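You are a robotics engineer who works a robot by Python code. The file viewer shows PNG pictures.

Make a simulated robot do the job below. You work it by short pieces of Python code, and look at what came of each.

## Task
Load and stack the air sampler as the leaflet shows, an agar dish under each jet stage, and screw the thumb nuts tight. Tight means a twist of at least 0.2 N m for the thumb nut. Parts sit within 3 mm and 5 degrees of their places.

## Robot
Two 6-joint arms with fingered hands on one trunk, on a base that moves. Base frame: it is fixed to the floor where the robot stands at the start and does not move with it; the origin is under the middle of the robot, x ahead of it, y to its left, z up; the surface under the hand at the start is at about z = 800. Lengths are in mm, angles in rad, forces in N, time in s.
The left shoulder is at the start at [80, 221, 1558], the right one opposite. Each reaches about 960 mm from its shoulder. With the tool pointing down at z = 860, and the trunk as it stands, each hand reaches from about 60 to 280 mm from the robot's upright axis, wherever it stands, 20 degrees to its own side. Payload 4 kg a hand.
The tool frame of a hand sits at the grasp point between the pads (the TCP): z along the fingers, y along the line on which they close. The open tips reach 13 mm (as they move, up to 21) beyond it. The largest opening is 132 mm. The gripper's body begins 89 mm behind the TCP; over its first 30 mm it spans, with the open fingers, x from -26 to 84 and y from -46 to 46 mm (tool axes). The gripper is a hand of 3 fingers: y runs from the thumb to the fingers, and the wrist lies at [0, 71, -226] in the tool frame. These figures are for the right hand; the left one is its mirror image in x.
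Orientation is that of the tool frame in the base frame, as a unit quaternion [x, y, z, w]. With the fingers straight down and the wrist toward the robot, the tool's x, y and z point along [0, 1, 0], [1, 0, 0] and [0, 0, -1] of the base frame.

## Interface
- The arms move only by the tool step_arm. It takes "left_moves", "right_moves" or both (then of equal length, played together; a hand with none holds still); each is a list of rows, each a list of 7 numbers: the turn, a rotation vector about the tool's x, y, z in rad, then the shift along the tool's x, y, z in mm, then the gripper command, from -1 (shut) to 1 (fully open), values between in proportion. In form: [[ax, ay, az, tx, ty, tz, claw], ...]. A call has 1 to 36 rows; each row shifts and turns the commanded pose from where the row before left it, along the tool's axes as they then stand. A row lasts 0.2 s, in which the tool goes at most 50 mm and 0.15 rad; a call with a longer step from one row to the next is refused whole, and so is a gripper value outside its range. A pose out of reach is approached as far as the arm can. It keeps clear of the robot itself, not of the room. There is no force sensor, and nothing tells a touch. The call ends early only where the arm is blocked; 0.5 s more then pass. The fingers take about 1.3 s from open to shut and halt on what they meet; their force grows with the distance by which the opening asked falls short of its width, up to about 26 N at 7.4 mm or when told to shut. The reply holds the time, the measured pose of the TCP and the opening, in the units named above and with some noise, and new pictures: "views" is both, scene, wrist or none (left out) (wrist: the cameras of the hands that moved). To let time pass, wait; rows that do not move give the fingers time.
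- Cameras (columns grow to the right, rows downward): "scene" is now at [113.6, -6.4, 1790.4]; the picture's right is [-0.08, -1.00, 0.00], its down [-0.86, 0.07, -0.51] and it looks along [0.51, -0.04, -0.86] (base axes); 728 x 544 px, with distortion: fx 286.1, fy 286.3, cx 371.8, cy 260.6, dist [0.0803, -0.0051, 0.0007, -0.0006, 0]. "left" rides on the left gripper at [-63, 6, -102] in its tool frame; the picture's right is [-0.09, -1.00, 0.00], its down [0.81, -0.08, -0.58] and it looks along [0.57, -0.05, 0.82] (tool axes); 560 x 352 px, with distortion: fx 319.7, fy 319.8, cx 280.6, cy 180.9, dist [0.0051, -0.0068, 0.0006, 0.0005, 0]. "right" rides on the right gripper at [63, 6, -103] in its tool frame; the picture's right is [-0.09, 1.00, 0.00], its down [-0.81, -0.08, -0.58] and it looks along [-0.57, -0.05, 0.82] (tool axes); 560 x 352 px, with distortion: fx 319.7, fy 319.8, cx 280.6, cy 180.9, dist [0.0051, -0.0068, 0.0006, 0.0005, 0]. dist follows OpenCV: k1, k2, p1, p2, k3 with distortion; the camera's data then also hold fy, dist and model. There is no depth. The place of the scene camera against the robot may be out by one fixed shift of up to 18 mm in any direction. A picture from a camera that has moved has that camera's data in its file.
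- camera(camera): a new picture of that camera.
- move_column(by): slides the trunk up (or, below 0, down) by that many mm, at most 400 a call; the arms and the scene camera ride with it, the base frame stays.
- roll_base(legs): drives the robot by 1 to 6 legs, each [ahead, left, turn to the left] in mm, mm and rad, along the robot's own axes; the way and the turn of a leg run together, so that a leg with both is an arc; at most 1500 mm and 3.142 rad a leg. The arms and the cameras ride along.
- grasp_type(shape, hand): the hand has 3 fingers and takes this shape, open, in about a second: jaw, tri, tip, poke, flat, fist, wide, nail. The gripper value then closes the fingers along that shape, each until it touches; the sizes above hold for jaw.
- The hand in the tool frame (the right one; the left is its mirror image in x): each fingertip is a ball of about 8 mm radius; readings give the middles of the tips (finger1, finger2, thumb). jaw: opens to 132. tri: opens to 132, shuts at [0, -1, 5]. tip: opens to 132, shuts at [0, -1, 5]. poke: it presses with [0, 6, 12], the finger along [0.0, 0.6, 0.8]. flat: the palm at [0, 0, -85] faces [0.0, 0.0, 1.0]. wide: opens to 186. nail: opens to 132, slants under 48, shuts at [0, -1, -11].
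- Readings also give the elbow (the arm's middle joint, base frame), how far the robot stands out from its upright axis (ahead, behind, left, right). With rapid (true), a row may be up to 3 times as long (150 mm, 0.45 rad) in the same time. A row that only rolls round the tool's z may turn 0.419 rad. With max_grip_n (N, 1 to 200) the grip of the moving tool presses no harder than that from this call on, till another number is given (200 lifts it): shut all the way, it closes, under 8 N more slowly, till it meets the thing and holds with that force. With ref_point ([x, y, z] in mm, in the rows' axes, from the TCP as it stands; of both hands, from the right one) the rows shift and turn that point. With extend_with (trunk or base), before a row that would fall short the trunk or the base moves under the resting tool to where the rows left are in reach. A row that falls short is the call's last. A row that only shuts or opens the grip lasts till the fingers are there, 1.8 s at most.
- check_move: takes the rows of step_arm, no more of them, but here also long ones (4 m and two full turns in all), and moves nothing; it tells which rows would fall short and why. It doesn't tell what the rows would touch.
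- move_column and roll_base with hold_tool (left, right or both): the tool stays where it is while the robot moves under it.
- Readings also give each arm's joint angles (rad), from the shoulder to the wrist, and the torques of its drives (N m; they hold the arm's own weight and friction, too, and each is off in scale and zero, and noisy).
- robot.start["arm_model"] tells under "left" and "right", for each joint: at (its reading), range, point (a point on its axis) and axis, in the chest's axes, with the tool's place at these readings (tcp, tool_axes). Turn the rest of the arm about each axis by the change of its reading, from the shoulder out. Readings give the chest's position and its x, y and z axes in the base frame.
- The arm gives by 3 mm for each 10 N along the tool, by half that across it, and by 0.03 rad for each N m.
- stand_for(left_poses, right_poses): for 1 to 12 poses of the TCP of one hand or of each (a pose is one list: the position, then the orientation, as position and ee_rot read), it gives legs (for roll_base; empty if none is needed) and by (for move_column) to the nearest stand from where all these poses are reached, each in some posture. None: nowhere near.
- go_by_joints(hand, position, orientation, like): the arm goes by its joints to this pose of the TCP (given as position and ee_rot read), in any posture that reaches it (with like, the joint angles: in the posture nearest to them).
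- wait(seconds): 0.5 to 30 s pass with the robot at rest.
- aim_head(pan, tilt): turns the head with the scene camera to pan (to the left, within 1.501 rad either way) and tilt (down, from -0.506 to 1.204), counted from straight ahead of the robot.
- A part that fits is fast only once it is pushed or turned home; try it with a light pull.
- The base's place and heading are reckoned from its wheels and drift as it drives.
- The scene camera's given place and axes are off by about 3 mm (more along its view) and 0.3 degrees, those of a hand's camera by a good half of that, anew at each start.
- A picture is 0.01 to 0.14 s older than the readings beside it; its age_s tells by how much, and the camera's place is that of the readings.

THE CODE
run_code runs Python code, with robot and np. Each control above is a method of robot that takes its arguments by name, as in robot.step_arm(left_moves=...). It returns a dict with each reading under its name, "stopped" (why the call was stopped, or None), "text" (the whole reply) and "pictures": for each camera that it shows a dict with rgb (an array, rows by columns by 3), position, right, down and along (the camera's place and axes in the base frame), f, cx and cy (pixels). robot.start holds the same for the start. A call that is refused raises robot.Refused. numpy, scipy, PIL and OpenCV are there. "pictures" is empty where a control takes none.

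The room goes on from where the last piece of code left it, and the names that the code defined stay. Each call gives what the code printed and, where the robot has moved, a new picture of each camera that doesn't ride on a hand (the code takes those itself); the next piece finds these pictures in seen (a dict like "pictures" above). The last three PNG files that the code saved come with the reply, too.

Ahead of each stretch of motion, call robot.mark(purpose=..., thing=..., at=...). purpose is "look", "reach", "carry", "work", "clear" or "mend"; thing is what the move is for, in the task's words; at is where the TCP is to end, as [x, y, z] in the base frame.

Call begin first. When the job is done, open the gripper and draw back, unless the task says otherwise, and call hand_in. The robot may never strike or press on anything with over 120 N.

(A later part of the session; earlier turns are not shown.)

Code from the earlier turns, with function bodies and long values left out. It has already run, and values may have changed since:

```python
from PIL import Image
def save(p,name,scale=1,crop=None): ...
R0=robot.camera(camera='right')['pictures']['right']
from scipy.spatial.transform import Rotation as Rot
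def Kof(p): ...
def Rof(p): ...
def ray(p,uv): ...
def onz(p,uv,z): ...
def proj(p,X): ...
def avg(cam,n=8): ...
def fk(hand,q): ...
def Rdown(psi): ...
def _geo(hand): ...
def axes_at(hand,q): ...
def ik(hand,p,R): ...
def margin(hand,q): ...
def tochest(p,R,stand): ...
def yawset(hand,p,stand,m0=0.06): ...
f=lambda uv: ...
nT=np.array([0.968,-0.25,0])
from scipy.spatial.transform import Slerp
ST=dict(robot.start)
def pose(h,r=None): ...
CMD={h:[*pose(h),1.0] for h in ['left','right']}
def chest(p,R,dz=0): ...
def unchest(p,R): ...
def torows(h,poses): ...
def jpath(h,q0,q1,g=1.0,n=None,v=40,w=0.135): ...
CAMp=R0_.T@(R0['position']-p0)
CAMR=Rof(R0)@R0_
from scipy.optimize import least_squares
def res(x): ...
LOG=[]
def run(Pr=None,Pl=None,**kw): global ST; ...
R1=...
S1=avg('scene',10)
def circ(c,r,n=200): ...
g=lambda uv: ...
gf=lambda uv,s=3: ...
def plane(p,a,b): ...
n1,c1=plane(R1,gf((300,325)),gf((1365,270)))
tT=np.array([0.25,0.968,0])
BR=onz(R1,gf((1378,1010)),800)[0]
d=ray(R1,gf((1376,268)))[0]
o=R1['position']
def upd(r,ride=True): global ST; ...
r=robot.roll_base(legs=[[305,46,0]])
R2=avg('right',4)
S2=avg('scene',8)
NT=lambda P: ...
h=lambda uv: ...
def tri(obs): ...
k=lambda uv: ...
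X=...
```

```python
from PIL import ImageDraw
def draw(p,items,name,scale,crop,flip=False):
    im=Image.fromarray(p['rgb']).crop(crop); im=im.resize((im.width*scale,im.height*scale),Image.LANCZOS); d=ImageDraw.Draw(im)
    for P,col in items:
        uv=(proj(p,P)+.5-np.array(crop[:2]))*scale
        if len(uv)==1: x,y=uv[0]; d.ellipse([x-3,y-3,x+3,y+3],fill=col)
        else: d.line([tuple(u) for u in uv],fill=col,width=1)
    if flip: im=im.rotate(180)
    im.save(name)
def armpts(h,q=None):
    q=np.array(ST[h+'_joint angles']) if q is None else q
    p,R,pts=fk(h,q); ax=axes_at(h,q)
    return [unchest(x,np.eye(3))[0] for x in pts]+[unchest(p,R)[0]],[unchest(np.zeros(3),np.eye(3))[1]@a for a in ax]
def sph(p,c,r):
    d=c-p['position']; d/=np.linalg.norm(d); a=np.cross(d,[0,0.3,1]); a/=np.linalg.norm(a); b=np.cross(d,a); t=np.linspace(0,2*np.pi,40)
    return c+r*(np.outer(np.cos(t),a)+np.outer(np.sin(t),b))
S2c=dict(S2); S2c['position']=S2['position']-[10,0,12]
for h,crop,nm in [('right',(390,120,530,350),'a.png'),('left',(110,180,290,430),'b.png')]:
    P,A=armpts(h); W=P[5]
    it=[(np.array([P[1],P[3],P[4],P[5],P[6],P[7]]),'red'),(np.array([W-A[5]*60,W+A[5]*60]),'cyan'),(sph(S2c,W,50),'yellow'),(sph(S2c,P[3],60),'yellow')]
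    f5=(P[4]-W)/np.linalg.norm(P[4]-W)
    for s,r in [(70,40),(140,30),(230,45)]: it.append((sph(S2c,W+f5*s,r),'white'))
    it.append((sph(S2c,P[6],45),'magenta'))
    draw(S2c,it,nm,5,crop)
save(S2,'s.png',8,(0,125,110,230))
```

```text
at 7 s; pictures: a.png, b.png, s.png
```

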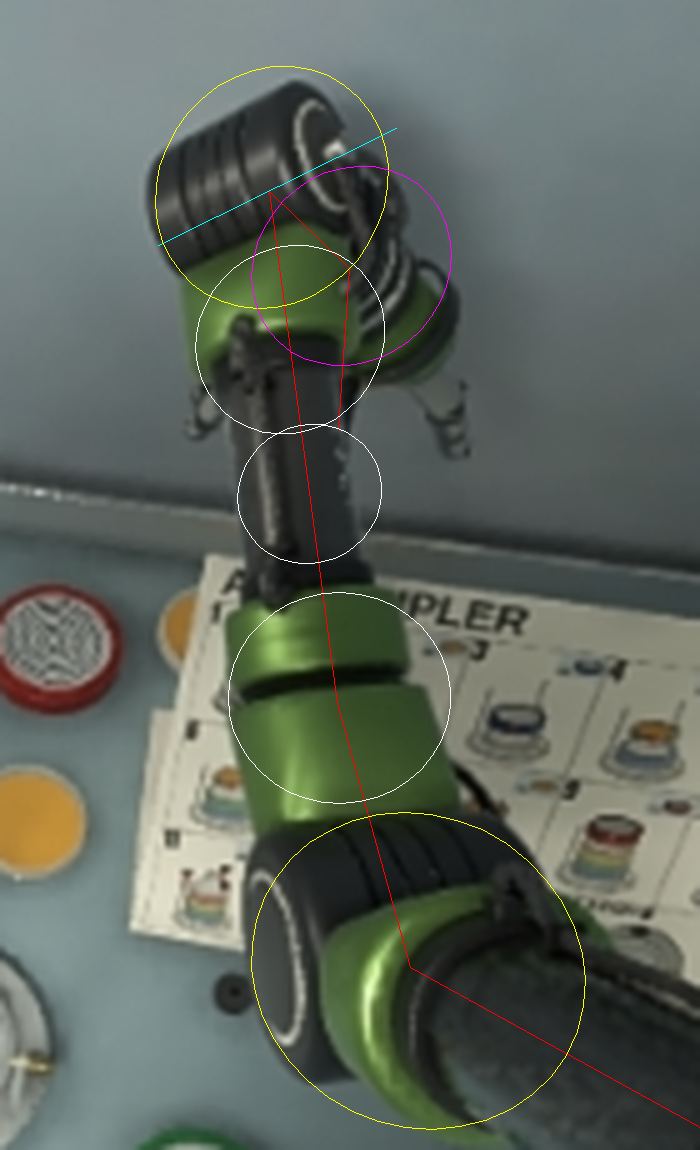

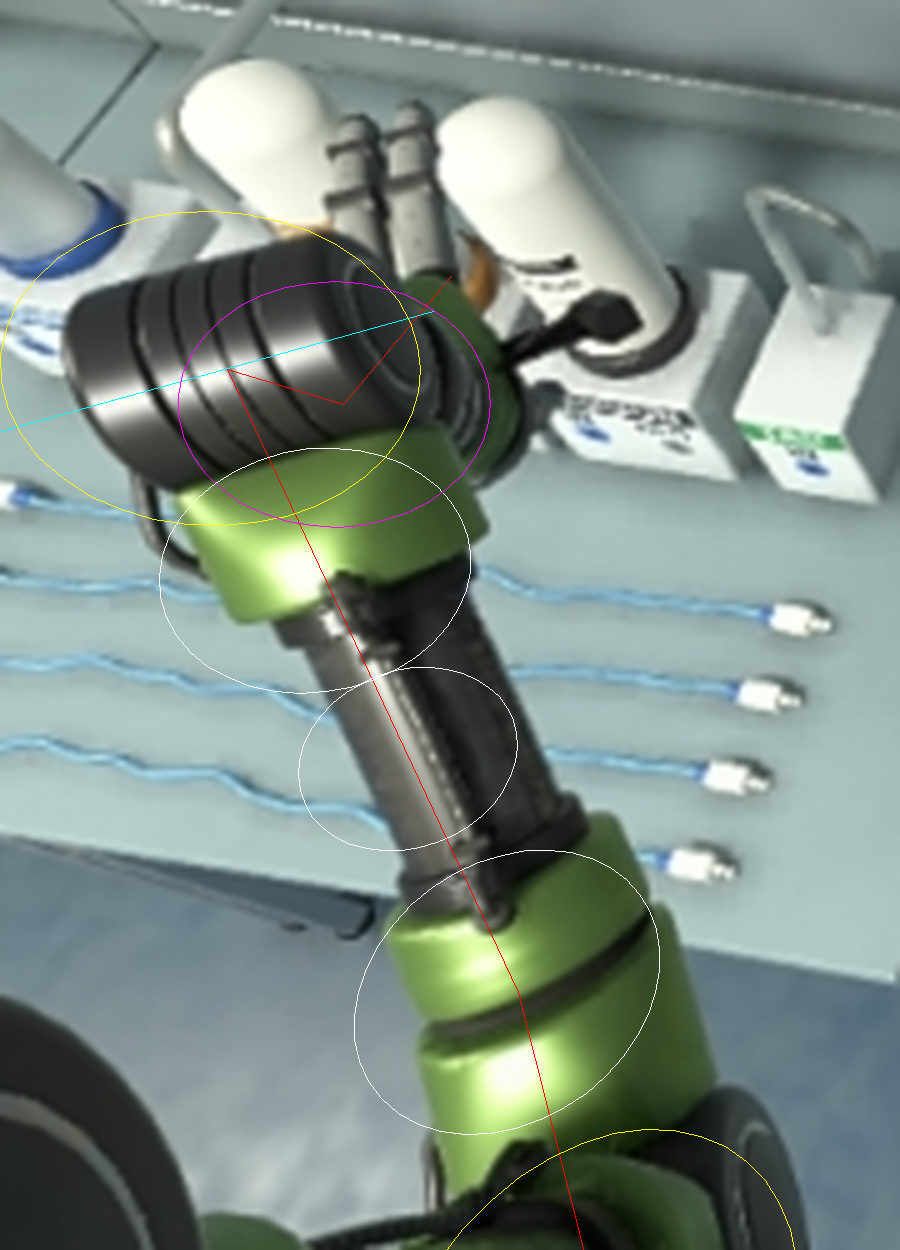

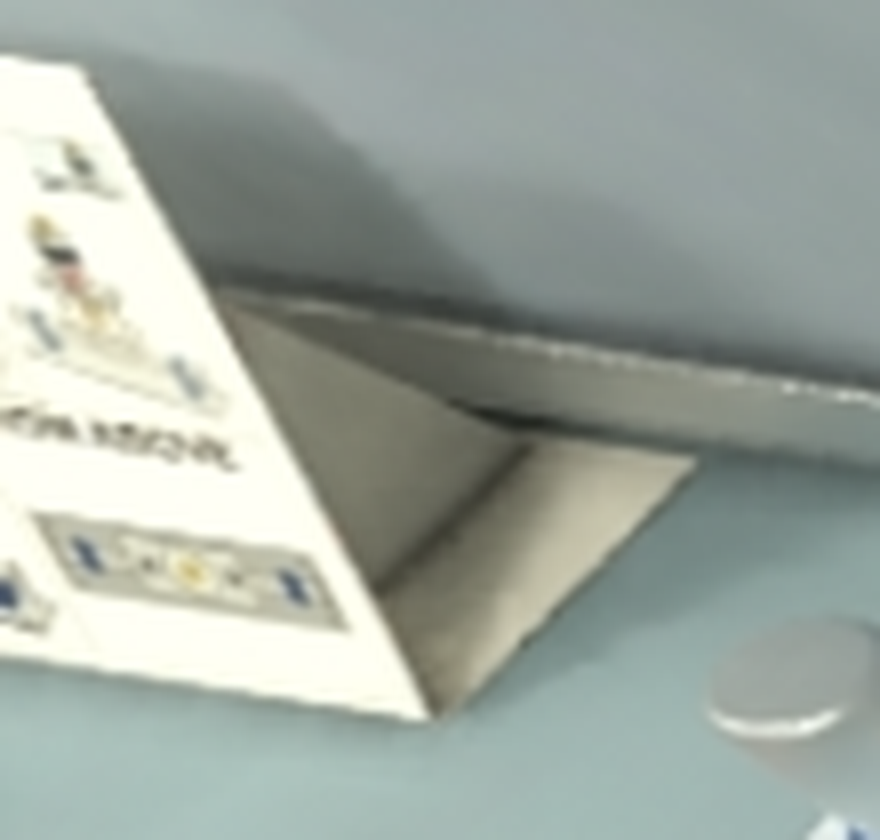

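```python
S1c=dict(S1); S1c['position']=S1['position']-[10,0,12]
X,e=tri([(S1c,np.array([185.5,105.5])),(S2c,np.array([182.5,153.5]))]); print('wall',X,NT(X),e)
hh=lambda uv:(np.array(uv,float)+.5)/3-.5+[200,170]
X,e=tri([(S1c,k((303,84))),(S2c,hh((414,120)))]); print('upstand top',NT(X),e)
X,e=tri([(S1c,k((306,125))),(S2c,hh((417,143)))]); print('upstand foot',NT(X),e)
X,e=tri([(S1c,k((135,606))),(S2c,hh((272,617)))]); print('table corner',NT(X),e)
X,e=tri([(S1c,k((1235,186))),(S2c,hh((1222,226)))]); print('upstand top right',NT(X),e)
X,e=tri([(S1c,k((115,316))),(S2c,hh((255,331)))]); print('tap corner',NT(X),e)
X,e=tri([(S1c,k((122,162))),(S2c,hh((267,207)))]); print('tap top back corner',NT(X),e)
print('leg',NT(onz(S1c,k((297,800)),0)),NT(onz(S2c,hh((400,668)),0)),NT(onz(S2c,hh((937,783)),0)))
print(onz(S2c,hh([(360,790),(375,735),(420,700),(500,690),(590,686),(640,715),(668,780)]),250)-[305.6,44.6,0])
```

```text
wall [1381.9   675.12 1023.83] [[1168.9   998.99 1023.83]] [0.5575307109830812, 0.6163476099290816]
upstand top [[1146.47  416.69  856.83]] [0.11956341020151576, 0.13381244261518743]
upstand foot [[1173.57  429.93  771.09]] [0.589744118129205, 0.6556619364879266]
table corner [[502.15 427.64 777.33]] [0.18079244930776295, 0.2140589766773183]
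upstand top right [[1138.01 -609.02  862.67]] [0.01355085938188084, 0.016016675674201078]
tap corner [[818.79 550.32 800.4 ]] [0.04669505907100485, 0.05300940203784485]
tap top back corner [[931.91 544.94 914.75]] [0.5817272348148653, 0.6589815193640821]
leg [[541.4  393.58   0.  ]] [[548.72 387.27   0.  ]] [[ 545.69 -571.44    0.  ]]
[[ 135.28  224.69  250.  ]
 [ 203.16  203.67  250.  ]
 [ 243.85  134.06  250.  ]
 [ 246.83    7.65  250.  ]
 [ 241.06 -135.26  250.  ]
 [ 195.93 -207.83  250.  ]
 [ 109.96 -235.84  250.  ]]
at 7 s; pictures: none, as the robot has not moved
```

```python
from scipy.optimize import differential_evolution, minimize
B3=np.array([nT,tT,[0,0,1.]]); B3=B3/np.linalg.norm(B3,axis=1)[:,None]
def fromNT(v): return B3.T@np.array(v,float)
def handspheres(hand,w=132):
    m=1 if hand=='right' else -1; a=w/2+8; S=[]
    for x,sg in [(12,1),(-12,1),(0,-1)]:
        S+=[(x,sg*a,5,8.5),(x,sg*a,-18,12),(x,sg*(a-4),-42,15),(x,sg*(a+36)/2,-68,15)]
    for x in (-4,4): 
        for y in (-24,0,24): S.append((x,y,-108,23))
    S+=[(m*63,6,-108,20),(m*45,6,-125,15),(0,0,-135,40)]
    return np.array(S,float)
def spheres(hand,q,stand,w=132):
    p,R,pts=fk(hand,q); W=pts[5]; f5=(pts[4]-W)/np.linalg.norm(pts[4]-W); f7=(pts[6]-W)/np.linalg.norm(pts[6]-W)
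    S=[(*W,52)]+[(*(W+f5*s),r) for s,r in [(45,40),(70,38),(100,28),(125,28),(150,28),(175,28),(205,39),(235,40)]]+[(*(W+f7*s),38) for s in (40,70,100)]
    S+=[(*((pts[4]+pts[3])/2),45),(*pts[3],62)]+[(*(pts[3]+(pts[1]-pts[3])*s),45) for s in (.25,.5)]
    H=handspheres(hand,w); S=np.r_[np.array(S),np.c_[p+H[:,:3]@R.T,H[:,3]]]
    X,Y,hd,Z=stand; S[:,:3]=S[:,:3]@Rot.from_euler('z',hd,degrees=True).as_matrix().T+[X,Y,Z]
    return S
def boxd(P,lo,hi): return np.linalg.norm(np.maximum(np.maximum(np.array(lo)-P,P-np.array(hi)),0),axis=1)
def segd(P2,a,b):
    a=np.array(a,float);b=np.array(b,float); s=np.clip((P2-a)@(b-a)/((b-a)@(b-a)),0,1); return np.linalg.norm(P2-a-np.outer(s,b-a),axis=1)
def clear(S):
    P=S[:,:3]@B3.T; r=S[:,3]; o={}
    o['board']=np.hypot(segd(P[:,[0,2]],(790,797),(943,1066)),np.maximum(0,np.maximum(P[:,1]-52,-375-P[:,1])))-r
    o['gusset']=np.hypot(segd(P[:,[0,2]],(982,797),(910,1005)),np.maximum(0,np.maximum(P[:,1]+50,-275-P[:,1])))-r
    o['wall']=1162-P[:,0]-r
    o['upstand']=boxd(P,(1130,-900,700),(1200,900,860))-r
    o['tap']=boxd(P,(815,540,700),(940,1200,1060))-r
    o['rods']=np.hypot(np.maximum(np.hypot(P[:,0]-683,P[:,1]-177)-72,0),np.maximum(P[:,2]-940,0))-r
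    return {k:float(v.min()) for k,v in o.items()}
def standof(n0,t0,hd,Z): c=fromNT([n0,t0,0]); return (c[0],c[1],hd,Z)
def tilted(hand,psi,tau):
    # lean about the closing line so that the camera side comes up
    return Rdown(psi)@Rot.from_euler('y',tau*(1 if hand=='right' else -1),degrees=True).as_matrix()
def score(hand,tgt,psi,tau,stand,verbose=False):
    s=ik(hand,*tochest(tgt,tilted(hand,psi,tau),stand))
    if not s: return -200
    q=s[0]; m=margin(hand,q)[0]; c=clear(spheres(hand,q,stand,108))
    v=min(min(c.values()),(q[3]-0.45)*200+30,m*300)
    if verbose: print('q',q,'margin',round(m,2),{k:round(x) for k,x in c.items()})
    return v
D4=fromNT([1050,-145,811]); D3=fromNT([1056,1,811])
print(tilted('left',0,50))
for hand,tgt,tau in [('right',D4,0),('left',D3,0),('left',D4,30),('left',D4,40),('left',D4,50),('left',D4,60)]:
    def f(x):
        n0,t0,hd,Z,psi=x; pen=max(0,350-np.hypot(n0-540,t0-390))+max(0,n0+120*abs(np.cos(np.radians(hd+14.5)))+150*abs(np.sin(np.radians(hd+14.5)))-465)
        return -score(hand,tgt,psi,tau,standof(n0,t0,hd,Z))+pen*2
    r=differential_evolution(f,[(180,340),(-200,400),(-70,50),(1050,1580),(-180,180)],maxiter=25,popsize=10,seed=1,polish=False)
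    print(hand,tau,r.x,round(-r.fun)); score(hand,tgt,r.x[4],tau,standof(*r.x[:4]),True)
```

```text
[[ 0.    1.    0.  ]
 [ 0.64  0.   -0.77]
 [-0.77  0.   -0.64]]
right 0 [ 269.32   51.15   49.38 1387.     11.26] -3
q [ 1.33  0.89  0.    0.35 -0.42 -1.8  -0.64] margin 0.2 {'board': -1, 'gusset': 5, 'wall': -3, 'upstand': 8, 'tap': 537, 'rods': 242}
left 0 [ 261.63  103.35  -38.93 1186.42   52.87] 26
q [ 0.12  1.09  0.    0.55  0.7  -1.69  1.55] margin 0.32 {'board': 34, 'gusset': 42, 'wall': 26, 'upstand': 26, 'tap': 314, 'rods': 47}
left 30 [ 239.83 -113.71  -55.53 1363.82   10.94] -16
q [ 0.69  0.9   0.    0.31  0.69 -1.71  0.2 ] margin 0.27 {'board': -16, 'gusset': 5, 'wall': 42, 'upstand': 10, 'tap': 495, 'rods': 188}
left 40 [ 241.23  196.12  -53.6  1173.39   10.97] 4
q [ 0.22  1.03  0.    0.55  0.94 -1.59  0.66] margin 0.42 {'board': 8, 'gusset': 4, 'wall': 42, 'upstand': 10, 'tap': 316, 'rods': 14}
left 50 [ 276.98   83.74  -30.03 1145.19    4.34] 1
q [-0.07  1.15  0.    0.32  1.04 -1.66  0.33] margin 0.28 {'board': 21, 'gusset': 1, 'wall': 41, 'upstand': 9, 'tap': 329, 'rods': 26}
left 60 [ 272.95  138.24  -58.8  1214.09  -11.26] 0
q [ 0.48  0.98  0.    0.36  1.07 -1.86 -0.03] margin 0.15 {'board': 26, 'gusset': 0, 'wall': 1, 'upstand': 7, 'tap': 330, 'rods': 46}
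at 7 s; pictures: none, as the robot has not moved
```

```python
def stand_now(dz=0):
    c=ST['chest position']; return (c[0],c[1],np.degrees(np.arctan2(ST['chest axes'][0][1],ST['chest axes'][0][0])),c[2]+dz)
RODS=[fromNT([683+70*np.cos(a),177+70*np.sin(a),940]) for a in np.radians([0,120,240])]
def clear2(S):
    o=clear(S); P=S[:,:3]; r=S[:,3]
    o['rods']=float(min((np.hypot(np.linalg.norm(P[:,:2]-c[:2],axis=1),np.maximum(P[:,2]-c[2],0))-r-3).min() for c in RODS))
    o['table']=float((boxd(P@B3.T,(485,-620,760),(1140,2000,797))-r).min())
    return o
def audit(h,P,dz=0,show=True):
    worst={}; mm=(9,0); qs=[]
    for p,R,g in P:
        s=ik(h,*chest(p,R,dz))
        if not s: print('  out of reach',p); mm=(-1,0); continue
        q=s[0]; qs.append(q); mm=min(mm,margin(h,q))
        for k_,v in clear2(spheres(h,q,stand_now(dz),66*(g+1))).items(): worst[k_]=min(worst.get(k_,999),v)
    dq=np.abs(np.diff(qs,axis=0)).max() if len(qs)>1 else 0
    if show: print(h,len(P),'rows; joint margin %.2f (j%d)'%mm,'max dq %.2f'%dq,{k_:round(v) for k_,v in worst.items() if v<100})
    return mm[0],worst
def cpath(h,wps,v=38,w=0.135,blend=0.35,start=None,ease=True):
    "wps: (p,R,g[,v]); corners rounded; returns the poses row by row"
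    K=[tuple(start or CMD[h])]+[tuple(x[:3]) for x in wps]; vs=[x[3] if len(x)>3 else v for x in wps]
    dur=[max(np.linalg.norm(np.array(b[0])-a[0])/s,Rot.from_matrix(a[1].T@b[1]).magnitude()/w,abs(b[2]-a[2])/0.3,0.5) for a,b,s in zip(K,K[1:],vs)]
    Tk=np.r_[0,np.cumsum(dur)]; sl=Slerp(Tk,Rot.from_matrix([x[1] for x in K])); PP=np.array([np.r_[x[0],x[2]] for x in K])
    def at(t):
        t=np.clip(t,0,Tk[-1]); return np.array([np.interp(t,Tk,PP[:,i]) for i in range(4)]),sl(t)
    half=1.0 if ease else 0.01   # a box filter over time rounds the corners and eases both ends
    n=int(np.ceil(Tk[-1]+2*half-0.3)); out=[]
    for i in range(1,n+1):
        t=-half+(Tk[-1]+2*half)*i/n; s=[at(t+d) for d in np.linspace(-half,half,9)]
        x=np.mean([a for a,b in s],0); out.append((x[:3],Rot.concatenate([b for a,b in s]).mean().as_matrix(),float(np.clip(x[3],-1,1))))
    return out
def ok(Pr=None,Pl=None):
    a={}
    if Pr is not None: a['right_moves']=torows('right',Pr)
    if Pl is not None: a['left_moves']=torows('left',Pl)
    r=robot.check_move(**a); t=r['text'].split('\n')[0]
    if not t.startswith('every row'): print(r['text'])
    return t.startswith('every row')
def mark(purpose,thing,p): robot.mark(purpose=purpose,thing=thing,at=[round(float(v),1) for v in p])
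P=cpath('right',[(fromNT([1000,-45,1160]),tilted('right',150,25),0.85)])
m,wst=audit('right',P); print(ok(P))
p,R,_=P[-1]; print(NT(p+R@CAMp),B3@(R@CAMR[2]))
```

```text
right 13 rows; joint margin 0.11 (j7) max dq 0.14 {'board': 53, 'wall': 78}
True
[[ 991.35  -56.57 1279.59]] [ 0.1   0.15 -0.98]
at 7 s; pictures: scene
```

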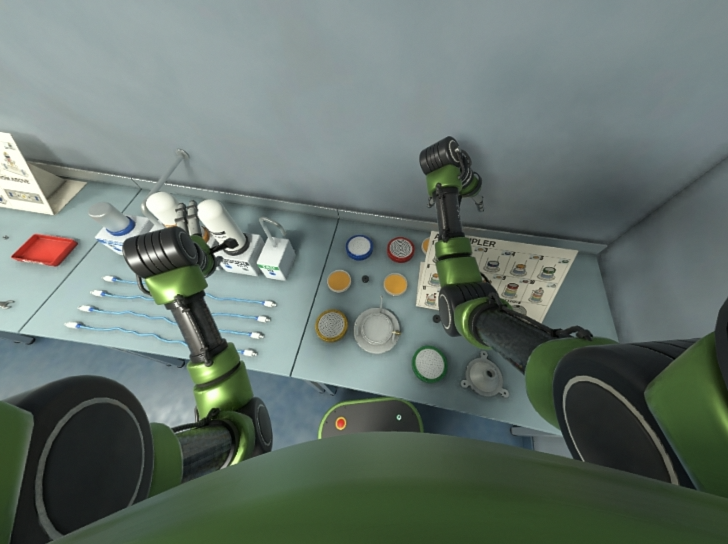

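```python
P=cpath('right',[(fromNT([1000,-40,1150]),tilted('right',130,25),0.85)])
m,wst=audit('right',P)
if m>0.05 and min(wst.values())>30 and ok(P):
    mark('look','agar dishes behind the leaflet',P[-1][0]); run(P)
    R3=avg('right',4); save(R3,'r.png',2.5)
```

```text
right 11 rows; joint margin 0.17 (j6) max dq 0.14 {'board': 55, 'wall': 82}
right t 9.6 at [ 957.8 -289.8 1149.7] err [-0.43 -1.01 -0.3 ] rot err deg [ 0.27 -0.08 -0.05] w 120.8 q [ 0.    0.67  0.    1.22 -0.77 -1.63 -2.58]
at 10 s; pictures: scene, r.png
```

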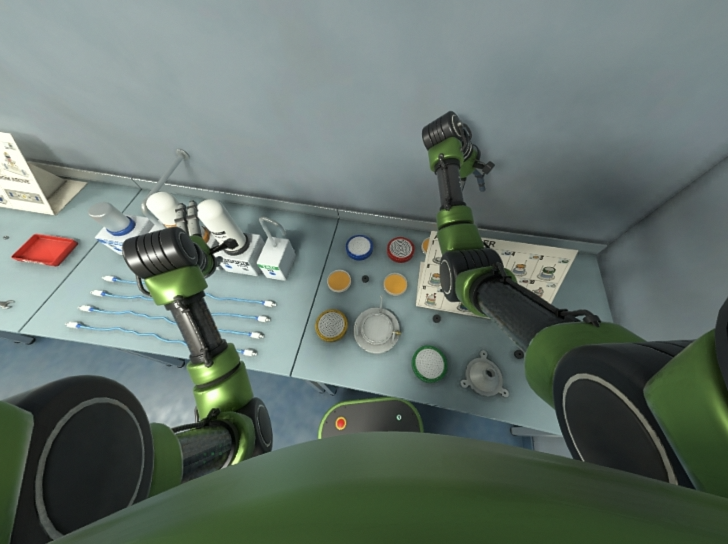

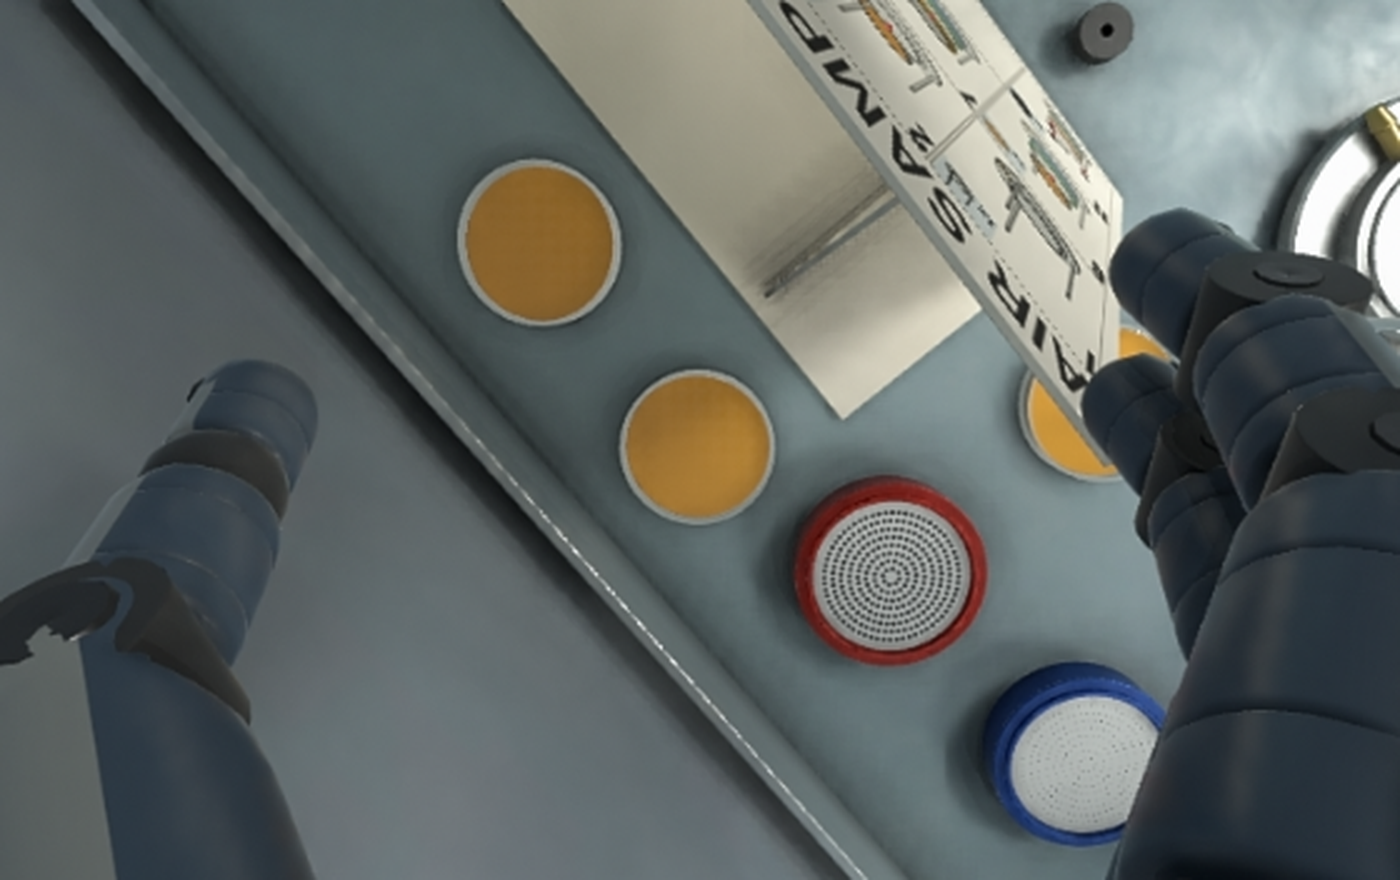

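```python
from scipy.ndimage import map_coordinates, gaussian_filter
u25=lambda uv,s=2.5:(np.array(uv,float)+.5)/s-.5
def fitc(P,r=None):
    x0=np.r_[P[:,:2].mean(0),45]
    f=(lambda x:np.hypot(P[:,0]-x[0],P[:,1]-x[1])-x[2]) if r is None else (lambda x:np.r_[np.hypot(P[:,0]-x[0],P[:,1]-x[1])-r,x[2]-r])
    s=least_squares(f,x0,loss='soft_l1',f_scale=0.4); return s.x,np.std(s.fun)
def edges(p,c,r,rng=3.0,feat=None,sign=0,n=90,arc=None,thr=4):
    "edge pixels near the circle (c,r); feat maps rgb to a scalar; sign: + if it rises outward"
    im=p['rgb'].astype(float); F=gaussian_filter(feat(im) if feat else im.mean(2),0.6); out=[]
    ts=np.linspace(0,2*np.pi,n,endpoint=False) if arc is None else np.radians(np.linspace(arc[0],arc[1],n))
    ds=np.linspace(-rng,rng,61)
    for t in ts:
        X=np.array(c)+np.outer(r+ds,[np.cos(t),np.sin(t),0]); uv=proj(p,X)
        if uv.min()<1 or uv[:,0].max()>F.shape[1]-2 or uv[:,1].max()>F.shape[0]-2: continue
        v=map_coordinates(F,[uv[:,1],uv[:,0]],order=3,prefilter=False); g=np.gradient(v)/np.linalg.norm(uv[1]-uv[0])
        g=g*sign if sign else abs(g); i=g.argmax()
        if 1<i<59 and g[i]>thr: out.append(uv[i])
    return np.array(out)
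orange=lambda im:im[...,0]-im[...,2]
for nm,pts,z in [('d4',[(458,243),(540,158),(622,243),(540,326)],811),('d3',[(619,446),(697,368),(775,446),(697,524)],811),('red plate',[(812,577),(890,501),(971,575),(890,650)],824),('blue plate',[(1010,763),(1090,694),(1085,833),(1150,718)],824)]:
    x,e=fitc(onz(R3,u25(pts),z)); print(nm,x,NT(np.r_[x[:2],z]))
print('plate back',NT(onz(R3,u25([(503,0),(843,419),(980,312)]),800)))
print('brace end',NT(onz(R3,u25([(767,294)]),800)))
print('upstand foot',NT(onz(R3,u25([(150,5),(560,490),(905,870)]),797)))
print('upstand top',NT(onz(R3,u25([(100,5),(480,445),(860,870)]),857)))
for z in (1055,1065,1075): print('board top',NT(onz(R3,u25([(748,0),(1108,465)]),z)))
print('board foot',NT(onz(R3,u25([(980,0),(1124,200)]),797)))
print('nut2',onz(R3,u25([(1106,30)]),812))
# table height from the nut seen at the start and the leaflet corners
X,e=tri([(R3,u25((1106,30))),(R0,u25((1153,88)))]); print('nut2 top',X,e)
X,e=tri([(R3,u25((1124,200))),(S2c,hh((648,408)))]); print('leaf BL',X,NT(X),e)
X,e=tri([(R3,u25((1108,465))),(S2c,hh((695,184)))]); print('leaf TL',X,NT(X),e)
```

```text
d4 [ 978.07 -404.44   46.05] [[1047.88 -146.98  811.  ]]
d3 [1021.79 -265.87   45.84] [[1055.57   -1.92  811.  ]]
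red plate [1016.27 -131.55   45.28] [[1016.64  126.73  824.  ]]
blue plate [1041.13   34.22   45.55] [[999.26 293.4  824.  ]]
plate back [[ 977.58 -257.71  800.  ]
 [ 980.07   41.72  800.  ]
 [ 882.1    43.49  800.  ]]
brace end [[968.15 -42.95 800.  ]]
upstand foot [[1129.38 -388.57  797.  ]
 [1138.79  -34.02  797.  ]
 [1135.33  301.96  797.  ]]
upstand top [[1130.4  -362.37  857.  ]
 [1136.01  -81.6   857.  ]
 [1136.65  241.21  857.  ]]
board top [[ 937.26 -105.09 1055.  ]
 [ 938.08   46.84 1055.  ]]
board top [[ 939.63 -102.55 1065.  ]
 [ 940.41   42.3  1065.  ]]
board top [[ 942.   -100.01 1075.  ]
 [ 942.74   37.77 1075.  ]]
board foot [[782.14 -88.67 797.  ]
 [784.06  46.03 797.  ]]
nut2 [[ 716.41 -219.32  812.  ]]
nut2 top [ 720.03 -216.13  816.  ] [3.2922444704916076, 7.471503850992056]
leaf BL [ 779.25 -152.98  813.67] [[792.56  46.72 813.67]] [3.2129764586265495, 1.2365047057463316]
leaf TL [ 922.8  -190.27 1061.73] [[ 940.83   46.52 1061.73]] [4.4085516102313145, 0.9273254246774237]
at 10 s; pictures: none, as the robot has not moved
```

```python
def clear(S):
    P=S[:,:3]@B3.T; r=S[:,3]; o={}
    o['board']=np.hypot(segd(P[:,[0,2]],(785,797),(944,1064)),np.maximum(0,np.maximum(P[:,1]-48,-378-P[:,1])))-r
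    o['gusset']=np.hypot(segd(P[:,[0,2]],(970,797),(910,1005)),np.maximum(0,np.abs(P[:,1]+44)-3))-r
    o['plate']=boxd(P,(785,-378,790),(981,45,801))-r
    o['wall']=1162-P[:,0]-r
    o['upstand']=boxd(P,(1133,-900,700),(1200,900,860))-r
    o['tap']=boxd(P,(815,540,700),(940,1200,1060))-r
    o['rods']=np.hypot(np.maximum(np.hypot(P[:,0]-683,P[:,1]-177)-72,0),np.maximum(P[:,2]-940,0))-r
    return {k:float(v.min()) for k,v in o.items()}
A=(fromNT([825,150,1140]),tilted('right',125,18),0.75)
P=cpath('right',[A]); m,wst=audit('right',P)
cam=dict(R3); cam['position']=A[0]+A[1]@CAMp; cam['right'],cam['down'],cam['along']=CAMR@A[1].T
for dz in (0,-160): 
    c2=dict(cam); c2['position']=cam['position']+[0,0,dz]; print(proj(c2,[fromNT([683,177,815]),*RODS,fromNT([862,130,811])])*2.5)
for dz in (-50,-100,-160): audit('right',[(A[0]+[0,0,dz],A[1],A[2])],dz)
P2=cpath('right',[(fromNT([862,130,880]),Rdown(120),0.75)],start=(A[0]-[0,0,160],A[1],A[2])); audit('right',P2,-160)
audit('right',[(fromNT([862,130,811]),Rdown(120),0.7)],-160)
for z in (830,900,980): audit('right',[(fromNT([683,177,z]),Rdown(188),0.4)],-160)
audit('left',[(CMD['left'][0]-[0,0,230],CMD['left'][1],1)],-230)
```

```text
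right 9 rows; joint margin -0.01 (j6) max dq 0.08 {'board': 69, 'wall': 90}
[[ 954.99   93.12]
 [ 903.04  193.86]
 [1236.89   98.09]
 [1020.39 -178.27]
 [ 645.58  283.82]]
[[1096.07   24.24]
 [1089.57  181.  ]
 [1793.32  -12.57]
 [1395.29 -653.92]
 [ 603.83  325.22]]
right 1 rows; joint margin -0.01 (j6) max dq 0.00 {'board': 83}
right 1 rows; joint margin -0.01 (j6) max dq 0.00 {'board': 65, 'rods': 89}
right 1 rows; joint margin -0.01 (j6) max dq 0.00 {'board': 51, 'rods': 32}
right 5 rows; joint margin 0.02 (j6) max dq 0.12 {'board': 35, 'plate': 76, 'rods': 17, 'table': 71}
right 1 rows; joint margin 0.50 (j6) max dq 0.00 {'board': 37, 'plate': 31, 'rods': 43, 'table': 2}
right 1 rows; joint margin 0.34 (j7) max dq 0.00 {'rods': 11, 'table': 20}
right 1 rows; joint margin 0.27 (j7) max dq 0.00 {'rods': 11, 'table': 90}
right 1 rows; joint margin 0.20 (j7) max dq 0.00 {'rods': 34}
left 1 rows; joint margin 0.14 (j6) max dq 0.00 {'tap': 45}
at 10 s; pictures: none, as the robot has not moved
```

```python
def camat(p,R,h='right'):
    c=dict(R3); cp,cr=(CAMp,CAMR) if h=='right' else (LCAMp,LCAMR)
    c['position']=np.array(p)+R@cp; c['right'],c['down'],c['along']=cr@R.T; return c
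best=[]
for n_ in (800,825,850):
 for t_ in (130,150):
  for z in (1120,1140):
   for psi in (130,140,150):
    for tau in (10,15,20,25):
        p=fromNT([n_,t_,z]); R=tilted('right',psi,tau); s=ik('right',*chest(p,R))
        m=margin('right',s[0])[0]
        if m<0.1: continue
        uv=proj(camat(p,R),circ(fromNT([683,177,810]),82,20))*2.5
        w=audit('right',[(p-[0,0,150],R,0.75)],-150,False)[1]
        best.append((round(min(uv[:,1].min(),1150-uv[:,0].max())),n_,t_,z,psi,tau,round(m,2),round(min(w.values()))))
for b in sorted(best)[::-1][:14]: print(b)
```

```text
(54, 800, 150, 1140, 150, 25, np.float64(0.14), 32)
(53, 800, 150, 1140, 150, 20, np.float64(0.17), 33)
(44, 800, 130, 1140, 150, 25, np.float64(0.15), 37)
(44, 800, 130, 1140, 150, 20, np.float64(0.18), 37)
(41, 800, 130, 1140, 150, 15, np.float64(0.2), 37)
(37, 800, 150, 1120, 150, 25, np.float64(0.18), 13)
(35, 800, 150, 1120, 150, 20, np.float64(0.2), 14)
(34, 800, 150, 1120, 140, 20, np.float64(0.11), 14)
(26, 800, 130, 1120, 150, 25, np.float64(0.19), 21)
(26, 800, 130, 1120, 150, 20, np.float64(0.21), 21)
(25, 800, 130, 1120, 140, 20, np.float64(0.12), 14)
(23, 800, 150, 1140, 150, 15, np.float64(0.19), 33)
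(23, 800, 130, 1120, 150, 15, np.float64(0.24), 21)
(16, 800, 150, 1120, 150, 15, np.float64(0.23), 15)
at 10 s; pictures: none, as the robot has not moved
```

```python
A=(fromNT([800,135,1140]),tilted('right',145,20),0.75)
P=cpath('right',[A]); m,wst=audit('right',P)
def column(by):
    r=robot.move_column(by=by); upd(r); return r
if m>0.05 and min(wst.values())>30 and ok(P):
    mark('reach','agar dish',A[0]); run(P)
    R4=avg('right',4); save(R4,'r.png',2.5); S4=avg('scene',6)
    mark('reach','agar dish',A[0]-[0,0,150]); column(-150)
    R5=avg('right',4); save(R5,'r2.png',2.5); S5=avg('scene',6)
```

```text
right 9 rows; joint margin 0.13 (j6) max dq 0.12 {'board': 69, 'wall': 91}
right t 11.9 at [ 809.4  -71.6 1139.4] err [ 1.06 -2.26 -0.6 ] rot err deg [-0.07 -0.3   0.05] w 115.8 q [-0.47  0.29  0.    1.82 -0.81 -1.88 -2.54]
{'time': 14.2, 'stopped': None, 'robot x, y, heading': [305.5, 44.6, 0.006], 'chest position': [305.7, 45.7, 1408.5], 'right_position': [809.3, -72.1, 991.1], 'left_position': [852.5, 412.8, 1059.6]}
at 14 s; pictures: scene, r.png, r2.png
```

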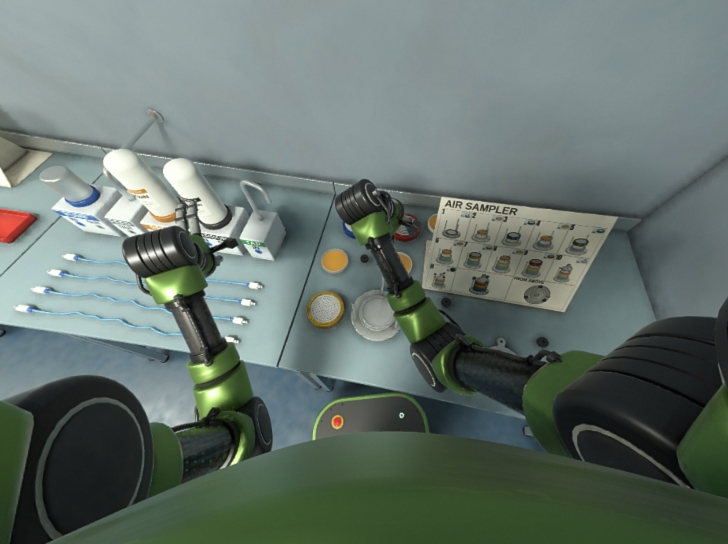

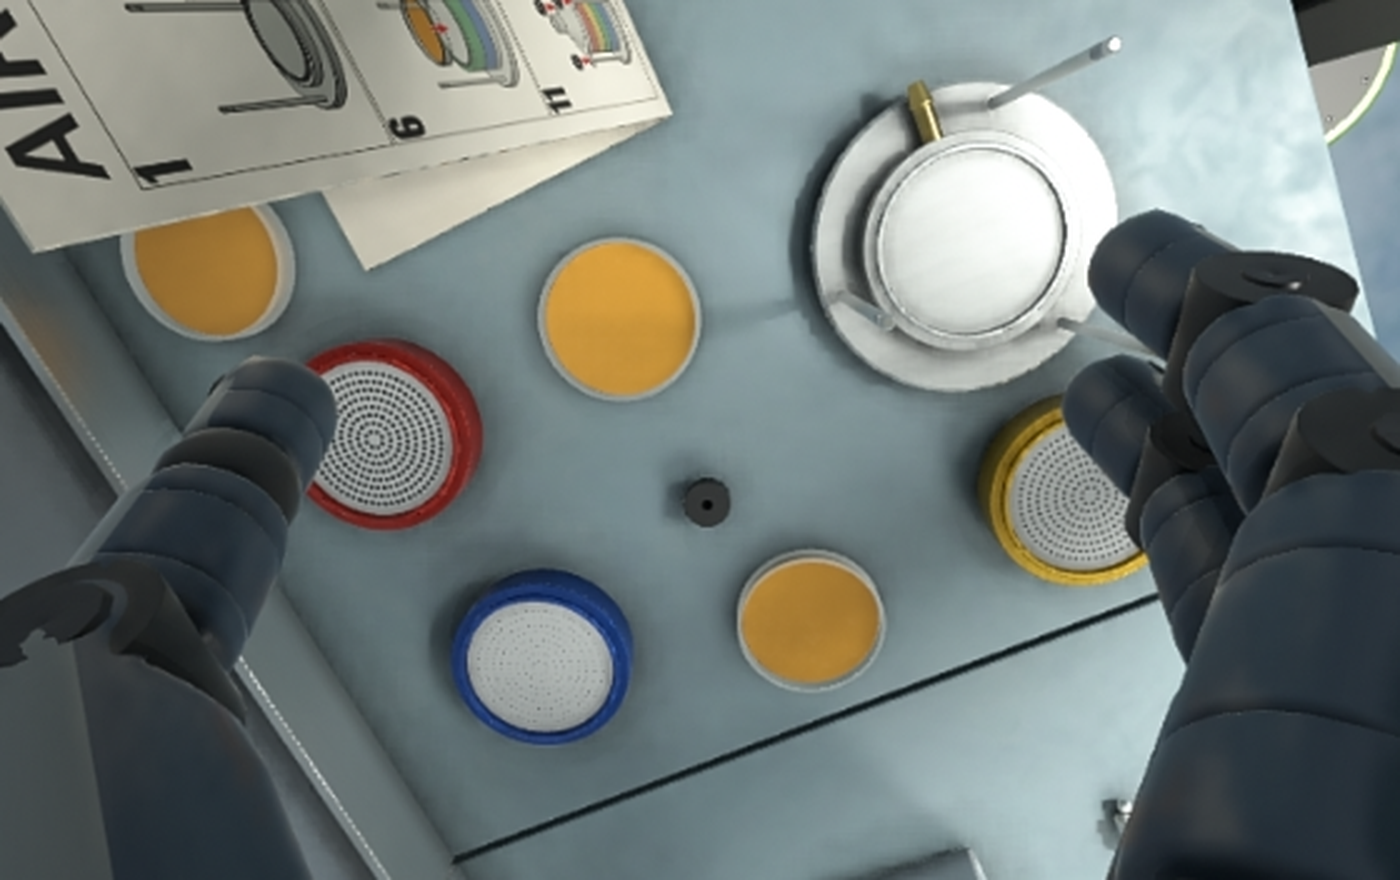

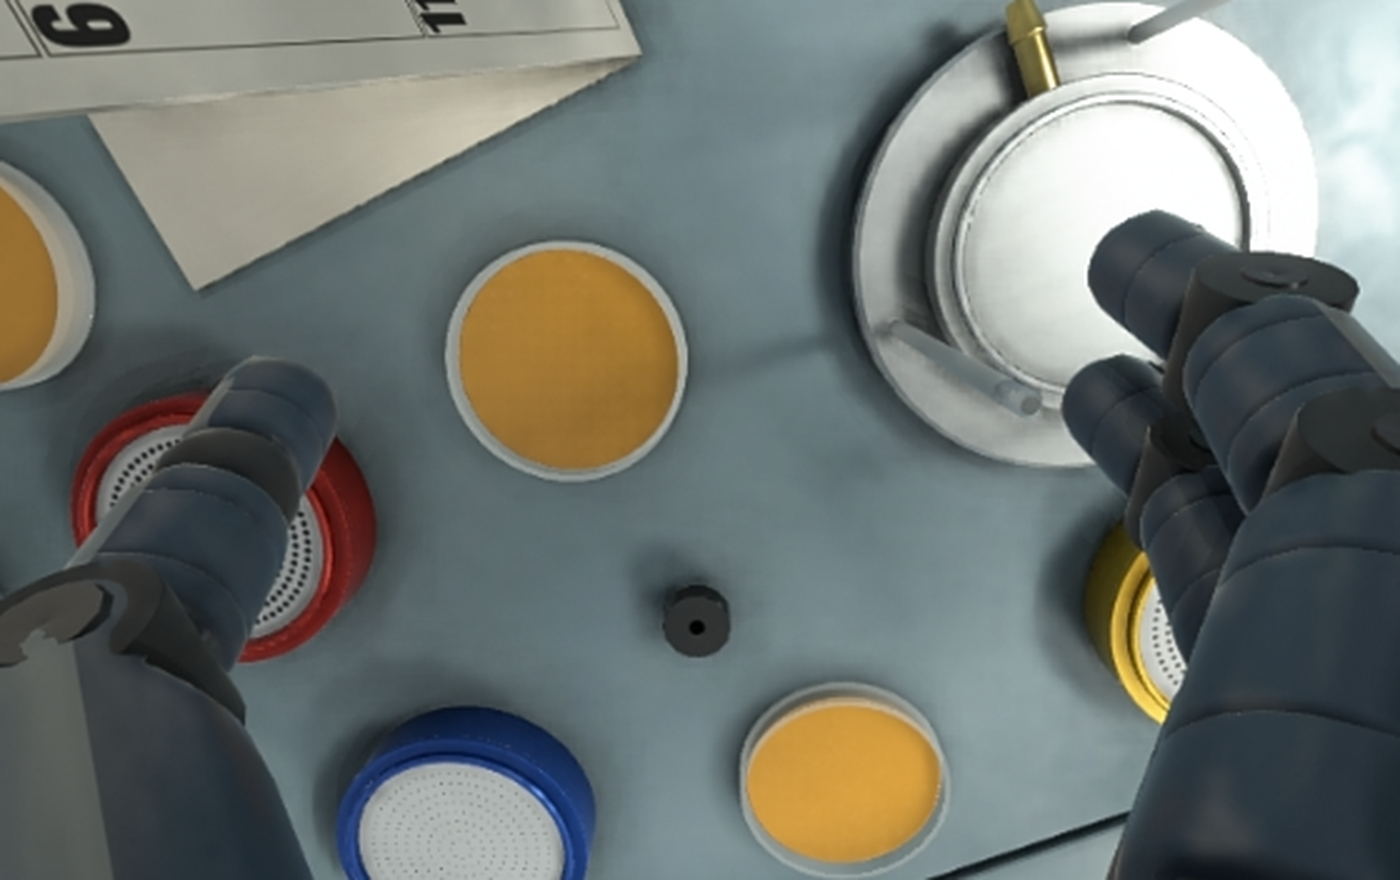

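```python
for nm,obs in [('nut1',[(R4,(707,504)),(R5,(697,627))]),('plate corner',[(R3,(843,419)),(R4,(368,269)),(R5,(199,291))]),('leafBL',[(R3,(1124,200)),(R4,(672,116)),(R5,(641,55))]),('red centre',[(R3,(890,577)),(R4,(375,440))]),('rodF top',[(R4,(886,321)),(R5,(1027,403))]),('rodF foot',[(R4,(840,296)),(R5,(896,329))]),('rodR foot',[(R4,(993,104)),(R5,(1137,37))]),('leaf TL',[(R3,(1108,465)),(R4,(35,252))])]:
    X,e=tri([(p,u25(uv)) for p,uv in obs]); print(nm,X,np.array(e))
def fit3d(obs,x0,fix=None):
    "obs: (picture, edge pixels); fits x,y,z,r of a level circle"
    def f(x):
        if fix: 
            x=x.copy()
            for i,v in fix.items(): x[i]=v
        o=[]
        for p,uv in obs:
            P=onz(p,uv,x[2]); o.append((np.hypot(P[:,0]-x[0],P[:,1]-x[1])-x[3])*300/np.linalg.norm(P-p['position'],axis=1))
        return np.concatenate(o)
    s=least_squares(f,np.array(x0,float),loss='soft_l1',f_scale=0.3); x=s.x
    if fix:
        for i,v in fix.items(): x[i]=v
    return x,float(np.median(abs(s.fun)))
save(R5,'r.png',6,(330,0,540,200)); save(R4,'r2.png',8,(315,10,475,165)); save(R5,'r3.png',6,(125,220,390,352))
```

```text
nut1 [898.43  20.57 814.59] [0.11 0.15]
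plate corner [ 960.04 -204.54  802.32] [0.55 0.35 0.87]
leafBL [ 776.45 -154.54  809.37] [1.01 1.24 0.69]
red centre [1017.68 -130.79  822.16] [0.52 0.53]
rodF top [765.81 -24.71 945.86] [0.38 0.72]
rodF foot [765.99 -24.65 811.72] [0.37 0.55]
rodR foot [650.15 -52.26 816.88] [0.37 0.58]
leaf TL [ 921.86 -192.61 1063.09] [1.54 1.65]
at 14 s; pictures: r.png, r2.png, r3.png
```

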